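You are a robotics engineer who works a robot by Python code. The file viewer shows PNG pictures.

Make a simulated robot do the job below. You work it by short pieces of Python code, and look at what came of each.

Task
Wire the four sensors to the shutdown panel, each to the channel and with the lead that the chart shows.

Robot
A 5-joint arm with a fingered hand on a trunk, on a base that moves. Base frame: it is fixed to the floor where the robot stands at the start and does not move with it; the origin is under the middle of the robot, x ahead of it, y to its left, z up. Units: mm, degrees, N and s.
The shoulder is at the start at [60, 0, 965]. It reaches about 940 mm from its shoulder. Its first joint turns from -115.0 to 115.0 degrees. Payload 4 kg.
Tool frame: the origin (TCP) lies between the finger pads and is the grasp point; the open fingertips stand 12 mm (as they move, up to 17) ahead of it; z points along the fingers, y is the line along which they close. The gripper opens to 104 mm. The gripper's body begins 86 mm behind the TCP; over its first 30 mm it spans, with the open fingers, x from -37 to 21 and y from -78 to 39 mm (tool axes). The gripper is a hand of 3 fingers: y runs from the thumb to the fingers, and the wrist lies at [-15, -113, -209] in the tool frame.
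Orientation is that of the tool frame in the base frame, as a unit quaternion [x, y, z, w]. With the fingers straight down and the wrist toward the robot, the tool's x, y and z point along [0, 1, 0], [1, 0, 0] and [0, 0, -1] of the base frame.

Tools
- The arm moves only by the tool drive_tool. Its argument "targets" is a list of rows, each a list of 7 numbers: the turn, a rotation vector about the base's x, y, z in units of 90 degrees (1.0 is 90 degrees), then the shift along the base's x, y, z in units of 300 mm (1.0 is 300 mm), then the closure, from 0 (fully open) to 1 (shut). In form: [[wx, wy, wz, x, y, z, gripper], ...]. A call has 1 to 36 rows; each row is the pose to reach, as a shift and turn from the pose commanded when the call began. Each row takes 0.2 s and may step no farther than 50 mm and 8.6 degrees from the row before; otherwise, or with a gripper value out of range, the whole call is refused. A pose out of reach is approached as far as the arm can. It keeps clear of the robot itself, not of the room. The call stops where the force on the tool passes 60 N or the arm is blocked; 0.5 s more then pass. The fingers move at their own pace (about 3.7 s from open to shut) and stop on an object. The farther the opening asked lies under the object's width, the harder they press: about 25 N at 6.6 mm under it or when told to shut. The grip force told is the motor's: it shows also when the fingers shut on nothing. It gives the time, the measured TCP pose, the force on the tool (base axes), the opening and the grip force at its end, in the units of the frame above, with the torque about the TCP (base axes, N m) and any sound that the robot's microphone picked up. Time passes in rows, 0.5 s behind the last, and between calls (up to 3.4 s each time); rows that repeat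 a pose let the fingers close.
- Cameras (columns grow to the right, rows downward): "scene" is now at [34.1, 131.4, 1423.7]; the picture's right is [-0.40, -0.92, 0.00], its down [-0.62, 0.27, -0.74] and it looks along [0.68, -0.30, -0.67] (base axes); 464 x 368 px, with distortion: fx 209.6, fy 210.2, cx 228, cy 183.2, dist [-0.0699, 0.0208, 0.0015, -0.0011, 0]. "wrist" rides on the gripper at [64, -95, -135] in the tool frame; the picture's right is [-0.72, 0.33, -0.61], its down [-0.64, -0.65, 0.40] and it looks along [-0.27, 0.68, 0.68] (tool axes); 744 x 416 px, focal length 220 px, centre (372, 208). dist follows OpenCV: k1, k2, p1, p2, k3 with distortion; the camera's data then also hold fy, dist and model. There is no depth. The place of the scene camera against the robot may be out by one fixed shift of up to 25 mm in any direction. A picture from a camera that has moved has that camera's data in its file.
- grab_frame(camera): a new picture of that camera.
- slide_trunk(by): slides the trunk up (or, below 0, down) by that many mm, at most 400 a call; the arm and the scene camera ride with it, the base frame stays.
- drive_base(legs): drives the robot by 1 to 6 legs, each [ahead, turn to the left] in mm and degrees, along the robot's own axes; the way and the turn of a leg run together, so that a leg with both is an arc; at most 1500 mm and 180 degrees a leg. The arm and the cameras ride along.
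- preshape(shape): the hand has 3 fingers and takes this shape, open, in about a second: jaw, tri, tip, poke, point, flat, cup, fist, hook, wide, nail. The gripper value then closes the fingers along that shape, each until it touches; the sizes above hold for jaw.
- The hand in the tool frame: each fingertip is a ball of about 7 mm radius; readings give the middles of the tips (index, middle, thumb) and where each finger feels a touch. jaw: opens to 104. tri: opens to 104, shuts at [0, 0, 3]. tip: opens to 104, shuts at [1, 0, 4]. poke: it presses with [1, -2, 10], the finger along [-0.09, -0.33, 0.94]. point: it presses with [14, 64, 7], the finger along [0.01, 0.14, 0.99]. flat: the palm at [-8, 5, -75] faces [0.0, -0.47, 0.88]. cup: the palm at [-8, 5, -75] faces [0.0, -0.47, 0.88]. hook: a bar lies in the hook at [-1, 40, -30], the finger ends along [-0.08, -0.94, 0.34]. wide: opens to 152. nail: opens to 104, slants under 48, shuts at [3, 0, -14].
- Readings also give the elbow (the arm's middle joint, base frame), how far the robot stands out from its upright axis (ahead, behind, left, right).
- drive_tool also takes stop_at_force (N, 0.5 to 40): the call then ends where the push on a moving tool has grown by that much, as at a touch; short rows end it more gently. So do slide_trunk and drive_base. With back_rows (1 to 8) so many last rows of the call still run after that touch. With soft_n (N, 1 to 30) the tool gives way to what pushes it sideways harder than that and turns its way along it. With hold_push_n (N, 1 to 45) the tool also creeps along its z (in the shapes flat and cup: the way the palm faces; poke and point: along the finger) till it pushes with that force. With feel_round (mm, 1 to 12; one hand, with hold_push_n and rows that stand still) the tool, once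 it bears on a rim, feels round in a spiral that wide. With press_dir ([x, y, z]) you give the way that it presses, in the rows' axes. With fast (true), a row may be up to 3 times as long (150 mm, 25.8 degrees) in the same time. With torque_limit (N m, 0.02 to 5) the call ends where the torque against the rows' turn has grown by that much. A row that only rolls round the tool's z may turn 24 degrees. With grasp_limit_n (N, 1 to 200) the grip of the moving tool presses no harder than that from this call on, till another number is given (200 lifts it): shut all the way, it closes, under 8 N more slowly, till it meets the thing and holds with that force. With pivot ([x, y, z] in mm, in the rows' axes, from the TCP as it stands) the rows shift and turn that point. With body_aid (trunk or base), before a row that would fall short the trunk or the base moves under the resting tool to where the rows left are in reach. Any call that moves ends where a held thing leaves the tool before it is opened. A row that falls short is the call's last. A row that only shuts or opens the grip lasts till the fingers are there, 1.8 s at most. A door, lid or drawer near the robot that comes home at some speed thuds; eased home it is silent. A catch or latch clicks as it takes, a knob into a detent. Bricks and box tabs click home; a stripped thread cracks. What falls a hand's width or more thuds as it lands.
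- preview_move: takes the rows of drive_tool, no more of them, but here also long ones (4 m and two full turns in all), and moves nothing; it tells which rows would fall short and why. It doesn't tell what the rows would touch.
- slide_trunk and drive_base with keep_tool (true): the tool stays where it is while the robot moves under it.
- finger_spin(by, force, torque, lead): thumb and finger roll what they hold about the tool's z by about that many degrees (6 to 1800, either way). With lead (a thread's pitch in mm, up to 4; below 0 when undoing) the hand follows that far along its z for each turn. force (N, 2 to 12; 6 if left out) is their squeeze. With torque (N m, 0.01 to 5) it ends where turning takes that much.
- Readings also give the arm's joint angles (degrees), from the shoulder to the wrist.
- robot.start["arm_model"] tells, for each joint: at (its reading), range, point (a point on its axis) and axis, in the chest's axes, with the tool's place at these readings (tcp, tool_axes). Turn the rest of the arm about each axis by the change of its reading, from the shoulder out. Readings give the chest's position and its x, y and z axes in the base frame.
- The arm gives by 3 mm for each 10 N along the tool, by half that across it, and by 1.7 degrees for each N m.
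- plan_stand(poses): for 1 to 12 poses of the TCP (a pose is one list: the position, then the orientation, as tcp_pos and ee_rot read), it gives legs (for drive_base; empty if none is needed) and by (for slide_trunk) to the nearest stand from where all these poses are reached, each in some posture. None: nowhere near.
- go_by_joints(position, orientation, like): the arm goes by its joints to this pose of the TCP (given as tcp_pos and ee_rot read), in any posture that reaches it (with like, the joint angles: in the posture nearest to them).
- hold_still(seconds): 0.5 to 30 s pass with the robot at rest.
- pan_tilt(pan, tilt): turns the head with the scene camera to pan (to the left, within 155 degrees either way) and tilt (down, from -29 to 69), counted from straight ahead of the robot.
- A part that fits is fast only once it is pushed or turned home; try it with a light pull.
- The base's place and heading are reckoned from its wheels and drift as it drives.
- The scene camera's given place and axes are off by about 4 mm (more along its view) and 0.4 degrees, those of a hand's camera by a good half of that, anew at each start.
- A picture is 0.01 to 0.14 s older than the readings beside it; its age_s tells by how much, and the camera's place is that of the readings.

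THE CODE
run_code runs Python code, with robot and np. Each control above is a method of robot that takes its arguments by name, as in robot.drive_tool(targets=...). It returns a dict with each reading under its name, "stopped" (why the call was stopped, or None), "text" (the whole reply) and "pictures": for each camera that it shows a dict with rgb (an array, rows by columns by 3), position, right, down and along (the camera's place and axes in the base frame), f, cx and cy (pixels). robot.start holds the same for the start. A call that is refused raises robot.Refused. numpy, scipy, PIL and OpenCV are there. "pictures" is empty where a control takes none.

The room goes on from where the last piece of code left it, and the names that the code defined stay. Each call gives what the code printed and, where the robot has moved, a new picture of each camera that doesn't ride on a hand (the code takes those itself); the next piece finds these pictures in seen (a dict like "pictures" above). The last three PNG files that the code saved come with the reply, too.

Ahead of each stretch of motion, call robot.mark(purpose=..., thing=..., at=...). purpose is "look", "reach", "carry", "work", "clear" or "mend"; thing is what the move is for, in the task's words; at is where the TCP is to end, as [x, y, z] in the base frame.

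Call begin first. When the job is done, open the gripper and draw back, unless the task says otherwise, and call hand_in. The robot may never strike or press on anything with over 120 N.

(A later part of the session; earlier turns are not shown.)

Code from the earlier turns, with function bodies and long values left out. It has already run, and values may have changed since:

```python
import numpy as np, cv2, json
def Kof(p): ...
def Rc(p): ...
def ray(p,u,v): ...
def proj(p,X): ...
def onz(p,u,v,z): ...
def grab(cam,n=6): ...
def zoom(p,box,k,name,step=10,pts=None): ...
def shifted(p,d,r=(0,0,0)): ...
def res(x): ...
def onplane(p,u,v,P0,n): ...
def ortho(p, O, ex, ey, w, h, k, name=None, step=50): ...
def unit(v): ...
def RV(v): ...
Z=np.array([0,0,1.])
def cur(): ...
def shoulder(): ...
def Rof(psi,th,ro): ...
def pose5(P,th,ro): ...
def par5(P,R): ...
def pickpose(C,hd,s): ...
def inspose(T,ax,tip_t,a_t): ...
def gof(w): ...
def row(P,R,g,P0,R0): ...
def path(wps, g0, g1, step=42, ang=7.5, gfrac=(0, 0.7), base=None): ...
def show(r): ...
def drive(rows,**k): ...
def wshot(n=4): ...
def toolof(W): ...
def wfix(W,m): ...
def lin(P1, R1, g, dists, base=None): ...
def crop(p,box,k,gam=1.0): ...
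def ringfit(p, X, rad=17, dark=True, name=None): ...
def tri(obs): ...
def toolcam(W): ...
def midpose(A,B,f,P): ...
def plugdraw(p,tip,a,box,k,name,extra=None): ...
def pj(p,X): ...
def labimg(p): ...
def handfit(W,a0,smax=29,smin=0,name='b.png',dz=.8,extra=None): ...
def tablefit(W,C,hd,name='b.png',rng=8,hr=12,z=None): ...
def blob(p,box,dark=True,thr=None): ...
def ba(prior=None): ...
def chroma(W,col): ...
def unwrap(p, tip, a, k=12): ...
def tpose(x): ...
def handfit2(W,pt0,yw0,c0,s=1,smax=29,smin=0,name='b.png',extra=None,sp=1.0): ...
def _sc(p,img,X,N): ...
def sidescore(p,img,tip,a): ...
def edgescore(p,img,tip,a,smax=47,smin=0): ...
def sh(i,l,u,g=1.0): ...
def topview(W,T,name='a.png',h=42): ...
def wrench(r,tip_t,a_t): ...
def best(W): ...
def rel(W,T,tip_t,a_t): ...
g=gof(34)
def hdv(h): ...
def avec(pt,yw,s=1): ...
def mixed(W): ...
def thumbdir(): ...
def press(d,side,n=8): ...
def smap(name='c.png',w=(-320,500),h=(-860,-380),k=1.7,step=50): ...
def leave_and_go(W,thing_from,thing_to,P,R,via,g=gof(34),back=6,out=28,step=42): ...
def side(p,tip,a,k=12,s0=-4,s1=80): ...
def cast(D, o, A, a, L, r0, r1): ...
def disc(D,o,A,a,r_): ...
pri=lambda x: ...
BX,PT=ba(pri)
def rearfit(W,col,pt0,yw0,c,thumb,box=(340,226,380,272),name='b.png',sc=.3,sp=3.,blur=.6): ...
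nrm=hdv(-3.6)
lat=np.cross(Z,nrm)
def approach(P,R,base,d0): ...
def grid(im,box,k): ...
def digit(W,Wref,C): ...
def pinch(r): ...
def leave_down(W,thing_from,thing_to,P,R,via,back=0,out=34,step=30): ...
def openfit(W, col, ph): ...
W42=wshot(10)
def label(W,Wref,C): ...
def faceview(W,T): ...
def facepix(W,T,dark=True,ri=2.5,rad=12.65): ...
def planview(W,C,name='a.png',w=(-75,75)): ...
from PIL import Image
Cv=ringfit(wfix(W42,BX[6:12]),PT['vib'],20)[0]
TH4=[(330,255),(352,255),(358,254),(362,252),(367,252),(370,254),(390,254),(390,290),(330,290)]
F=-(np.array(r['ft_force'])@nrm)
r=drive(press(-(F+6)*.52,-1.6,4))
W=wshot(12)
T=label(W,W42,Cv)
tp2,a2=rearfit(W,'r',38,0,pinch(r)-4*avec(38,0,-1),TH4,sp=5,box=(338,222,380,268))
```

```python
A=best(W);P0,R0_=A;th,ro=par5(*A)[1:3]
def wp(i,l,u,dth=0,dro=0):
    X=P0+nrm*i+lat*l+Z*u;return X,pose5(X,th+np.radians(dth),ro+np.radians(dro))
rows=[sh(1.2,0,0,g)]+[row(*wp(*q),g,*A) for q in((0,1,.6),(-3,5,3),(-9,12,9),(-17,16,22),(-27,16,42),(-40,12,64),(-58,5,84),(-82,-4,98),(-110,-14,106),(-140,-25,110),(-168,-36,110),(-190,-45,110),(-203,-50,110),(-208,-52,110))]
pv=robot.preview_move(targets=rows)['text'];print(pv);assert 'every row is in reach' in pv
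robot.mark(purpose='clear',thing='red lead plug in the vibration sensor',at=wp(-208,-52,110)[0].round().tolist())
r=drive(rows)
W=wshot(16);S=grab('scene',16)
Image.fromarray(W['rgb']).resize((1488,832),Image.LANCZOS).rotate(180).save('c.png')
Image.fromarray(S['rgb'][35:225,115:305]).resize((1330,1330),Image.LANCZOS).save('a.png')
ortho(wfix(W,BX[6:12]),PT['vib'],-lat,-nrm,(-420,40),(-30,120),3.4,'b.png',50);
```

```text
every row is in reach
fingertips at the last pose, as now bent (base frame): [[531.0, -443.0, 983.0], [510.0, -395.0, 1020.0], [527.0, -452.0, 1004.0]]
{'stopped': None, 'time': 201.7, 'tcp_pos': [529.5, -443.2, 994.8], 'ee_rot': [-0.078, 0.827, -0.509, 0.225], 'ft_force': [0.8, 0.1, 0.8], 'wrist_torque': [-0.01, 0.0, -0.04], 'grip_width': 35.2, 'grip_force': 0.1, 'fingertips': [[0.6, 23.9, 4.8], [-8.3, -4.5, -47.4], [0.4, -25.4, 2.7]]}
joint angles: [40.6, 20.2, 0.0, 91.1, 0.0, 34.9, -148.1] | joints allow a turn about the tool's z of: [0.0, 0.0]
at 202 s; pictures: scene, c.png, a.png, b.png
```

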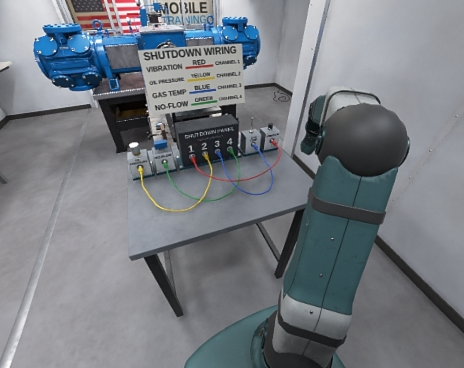

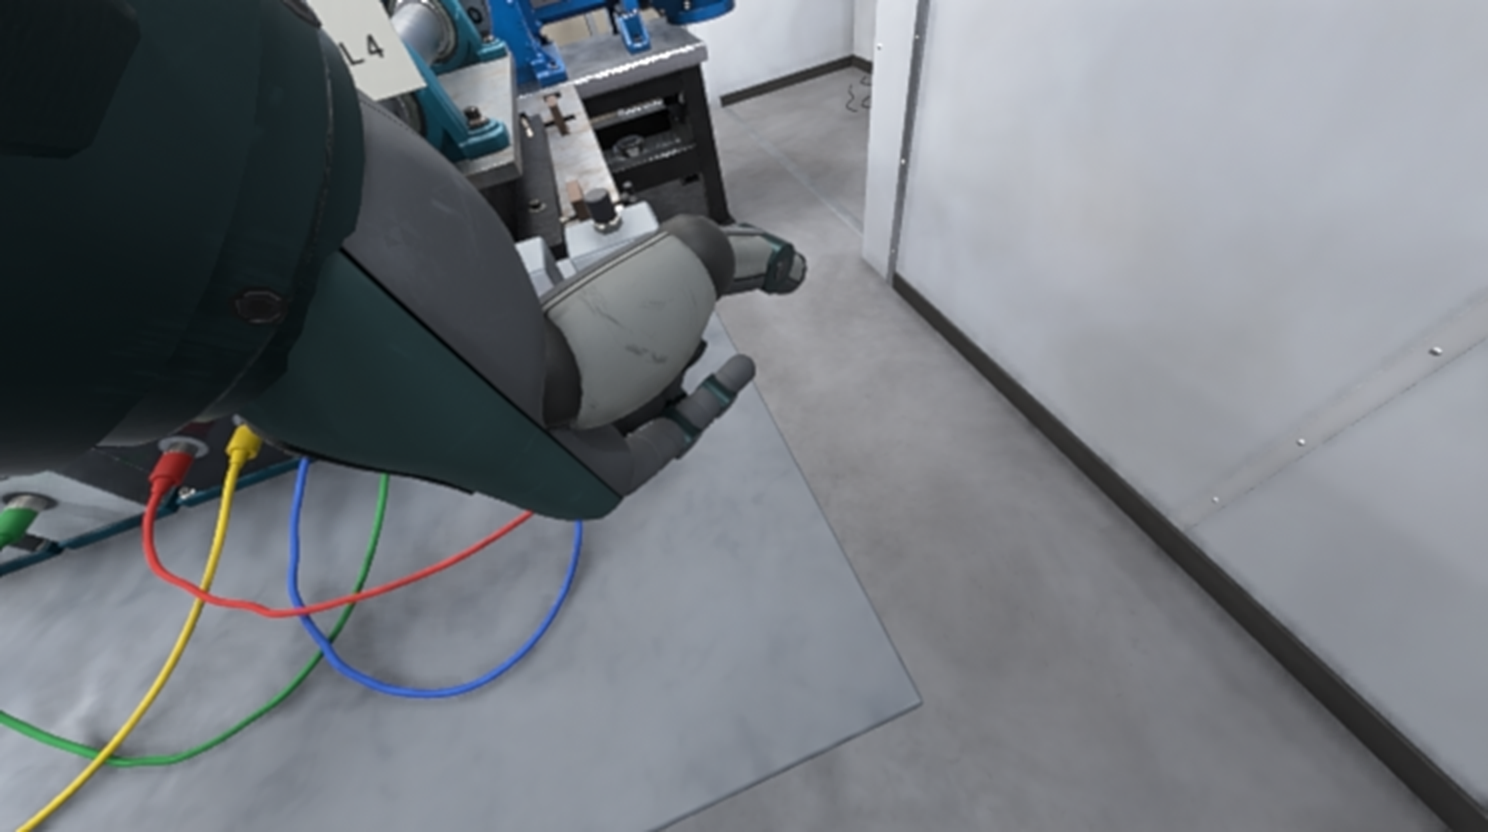

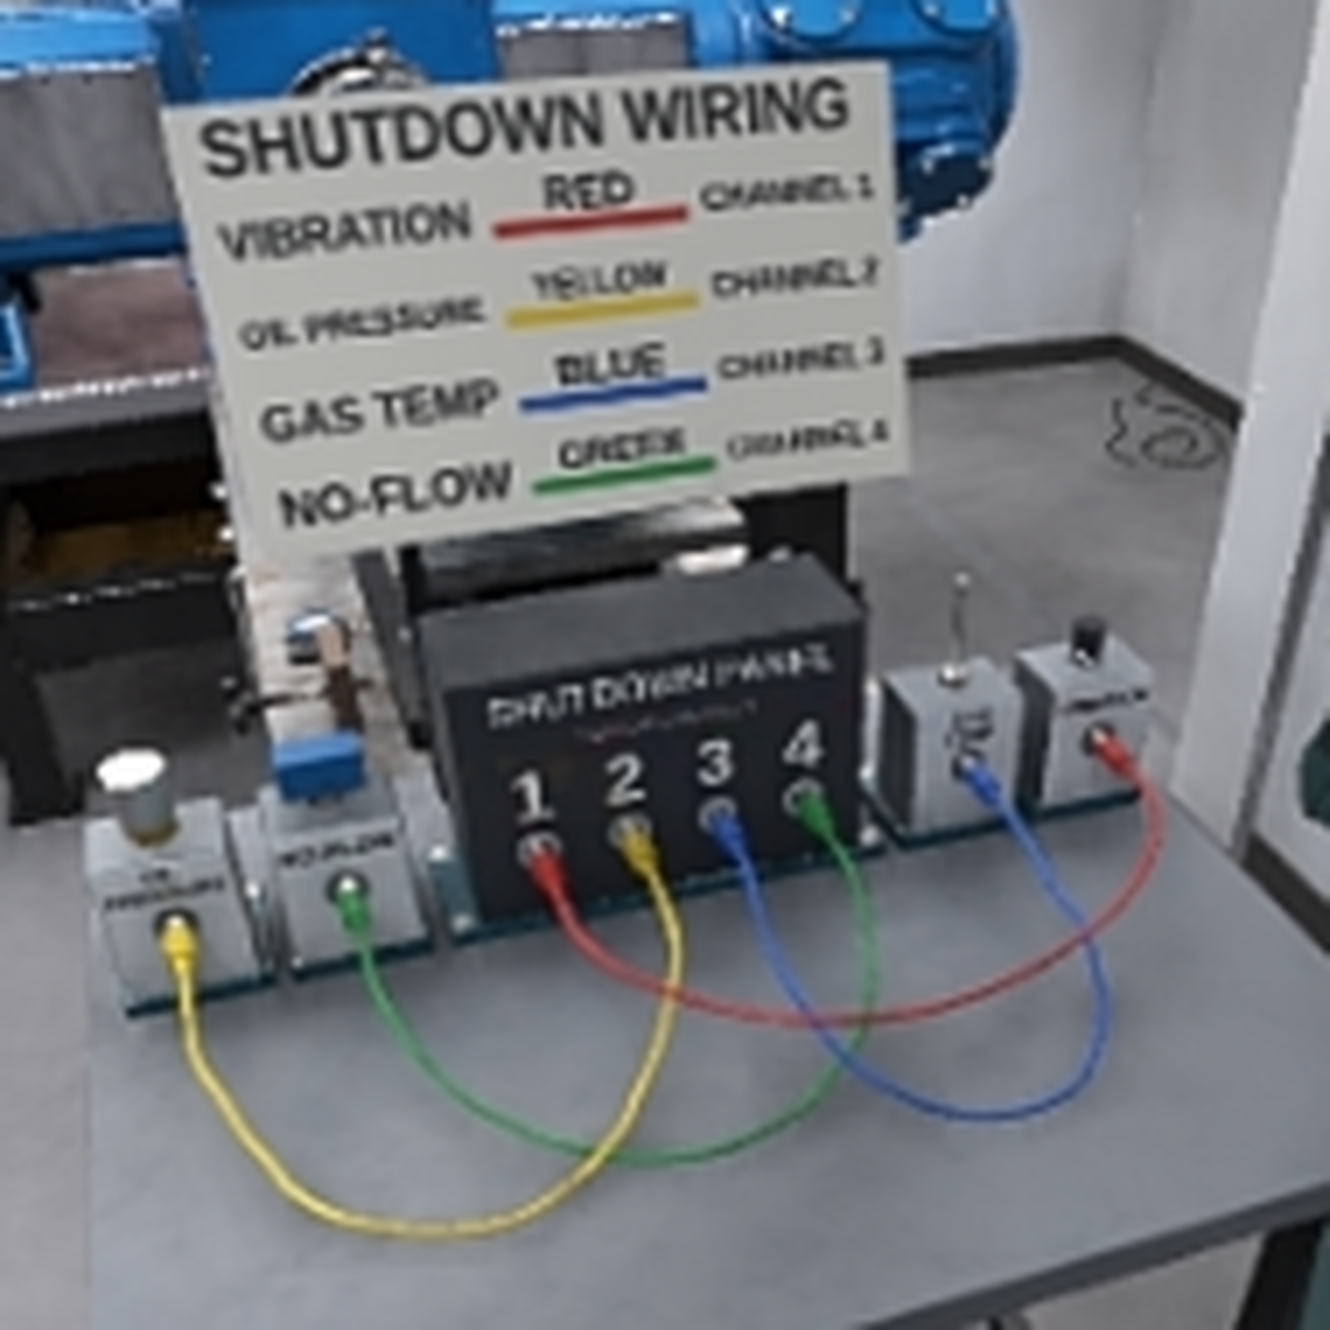

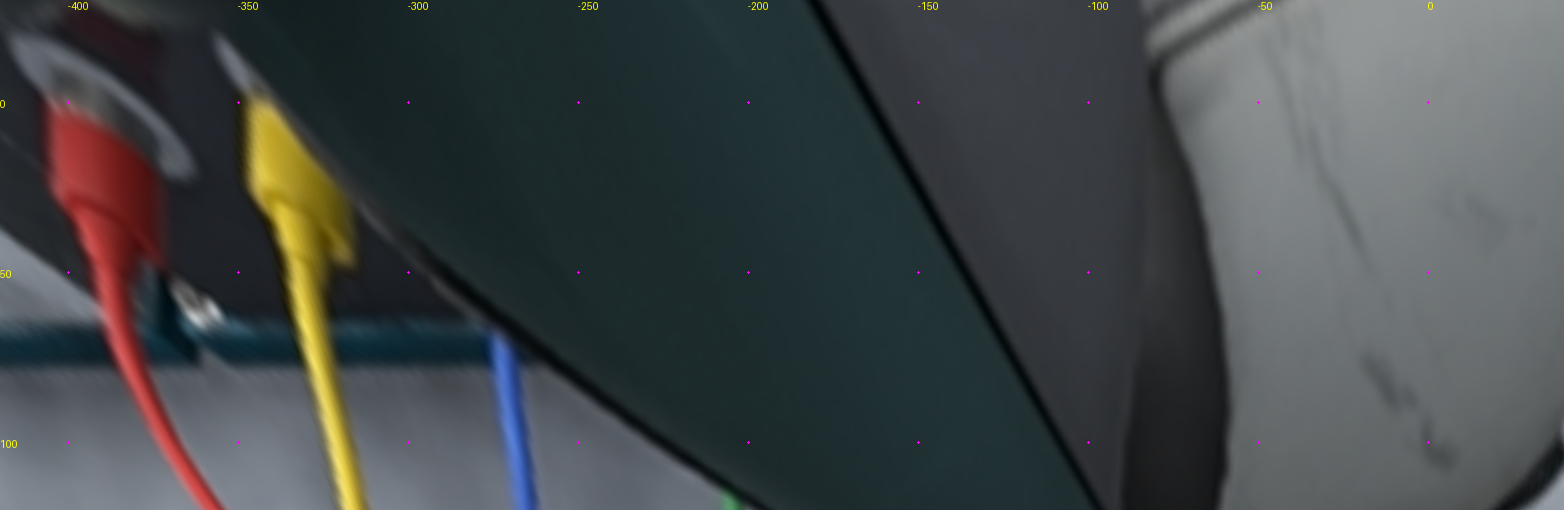

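```python
Sx=shifted(S,BX[:3],BX[3:6])
ims=[]
for k in ('oil','nf','c1','c2','c3','c4','gas','vib'):
    im=ortho(Sx,PT[k],-lat,-nrm,(-22,22),(-25,70),4).copy()
    for s_ in (0,11,34): cv2.line(im,(0,(25+s_)*4),(20,(25+s_)*4),(255,0,255),1)
    ims.append(im)
Image.fromarray(np.hstack(ims)).save('a.png')
print('heard' in r['text'])
```

```text
False
at 202 s; pictures: a.png
```

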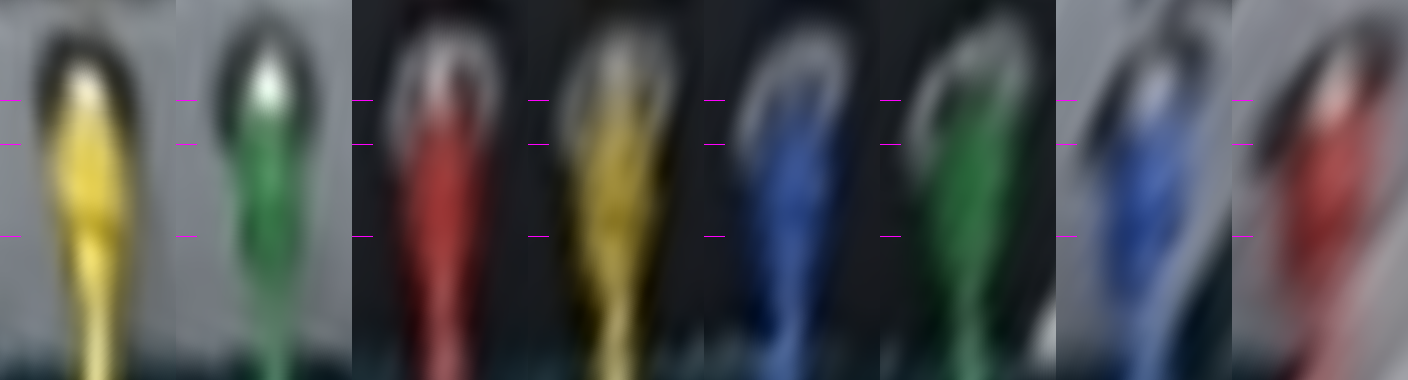

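Request:
hand_in()

```text
Handed in.
```

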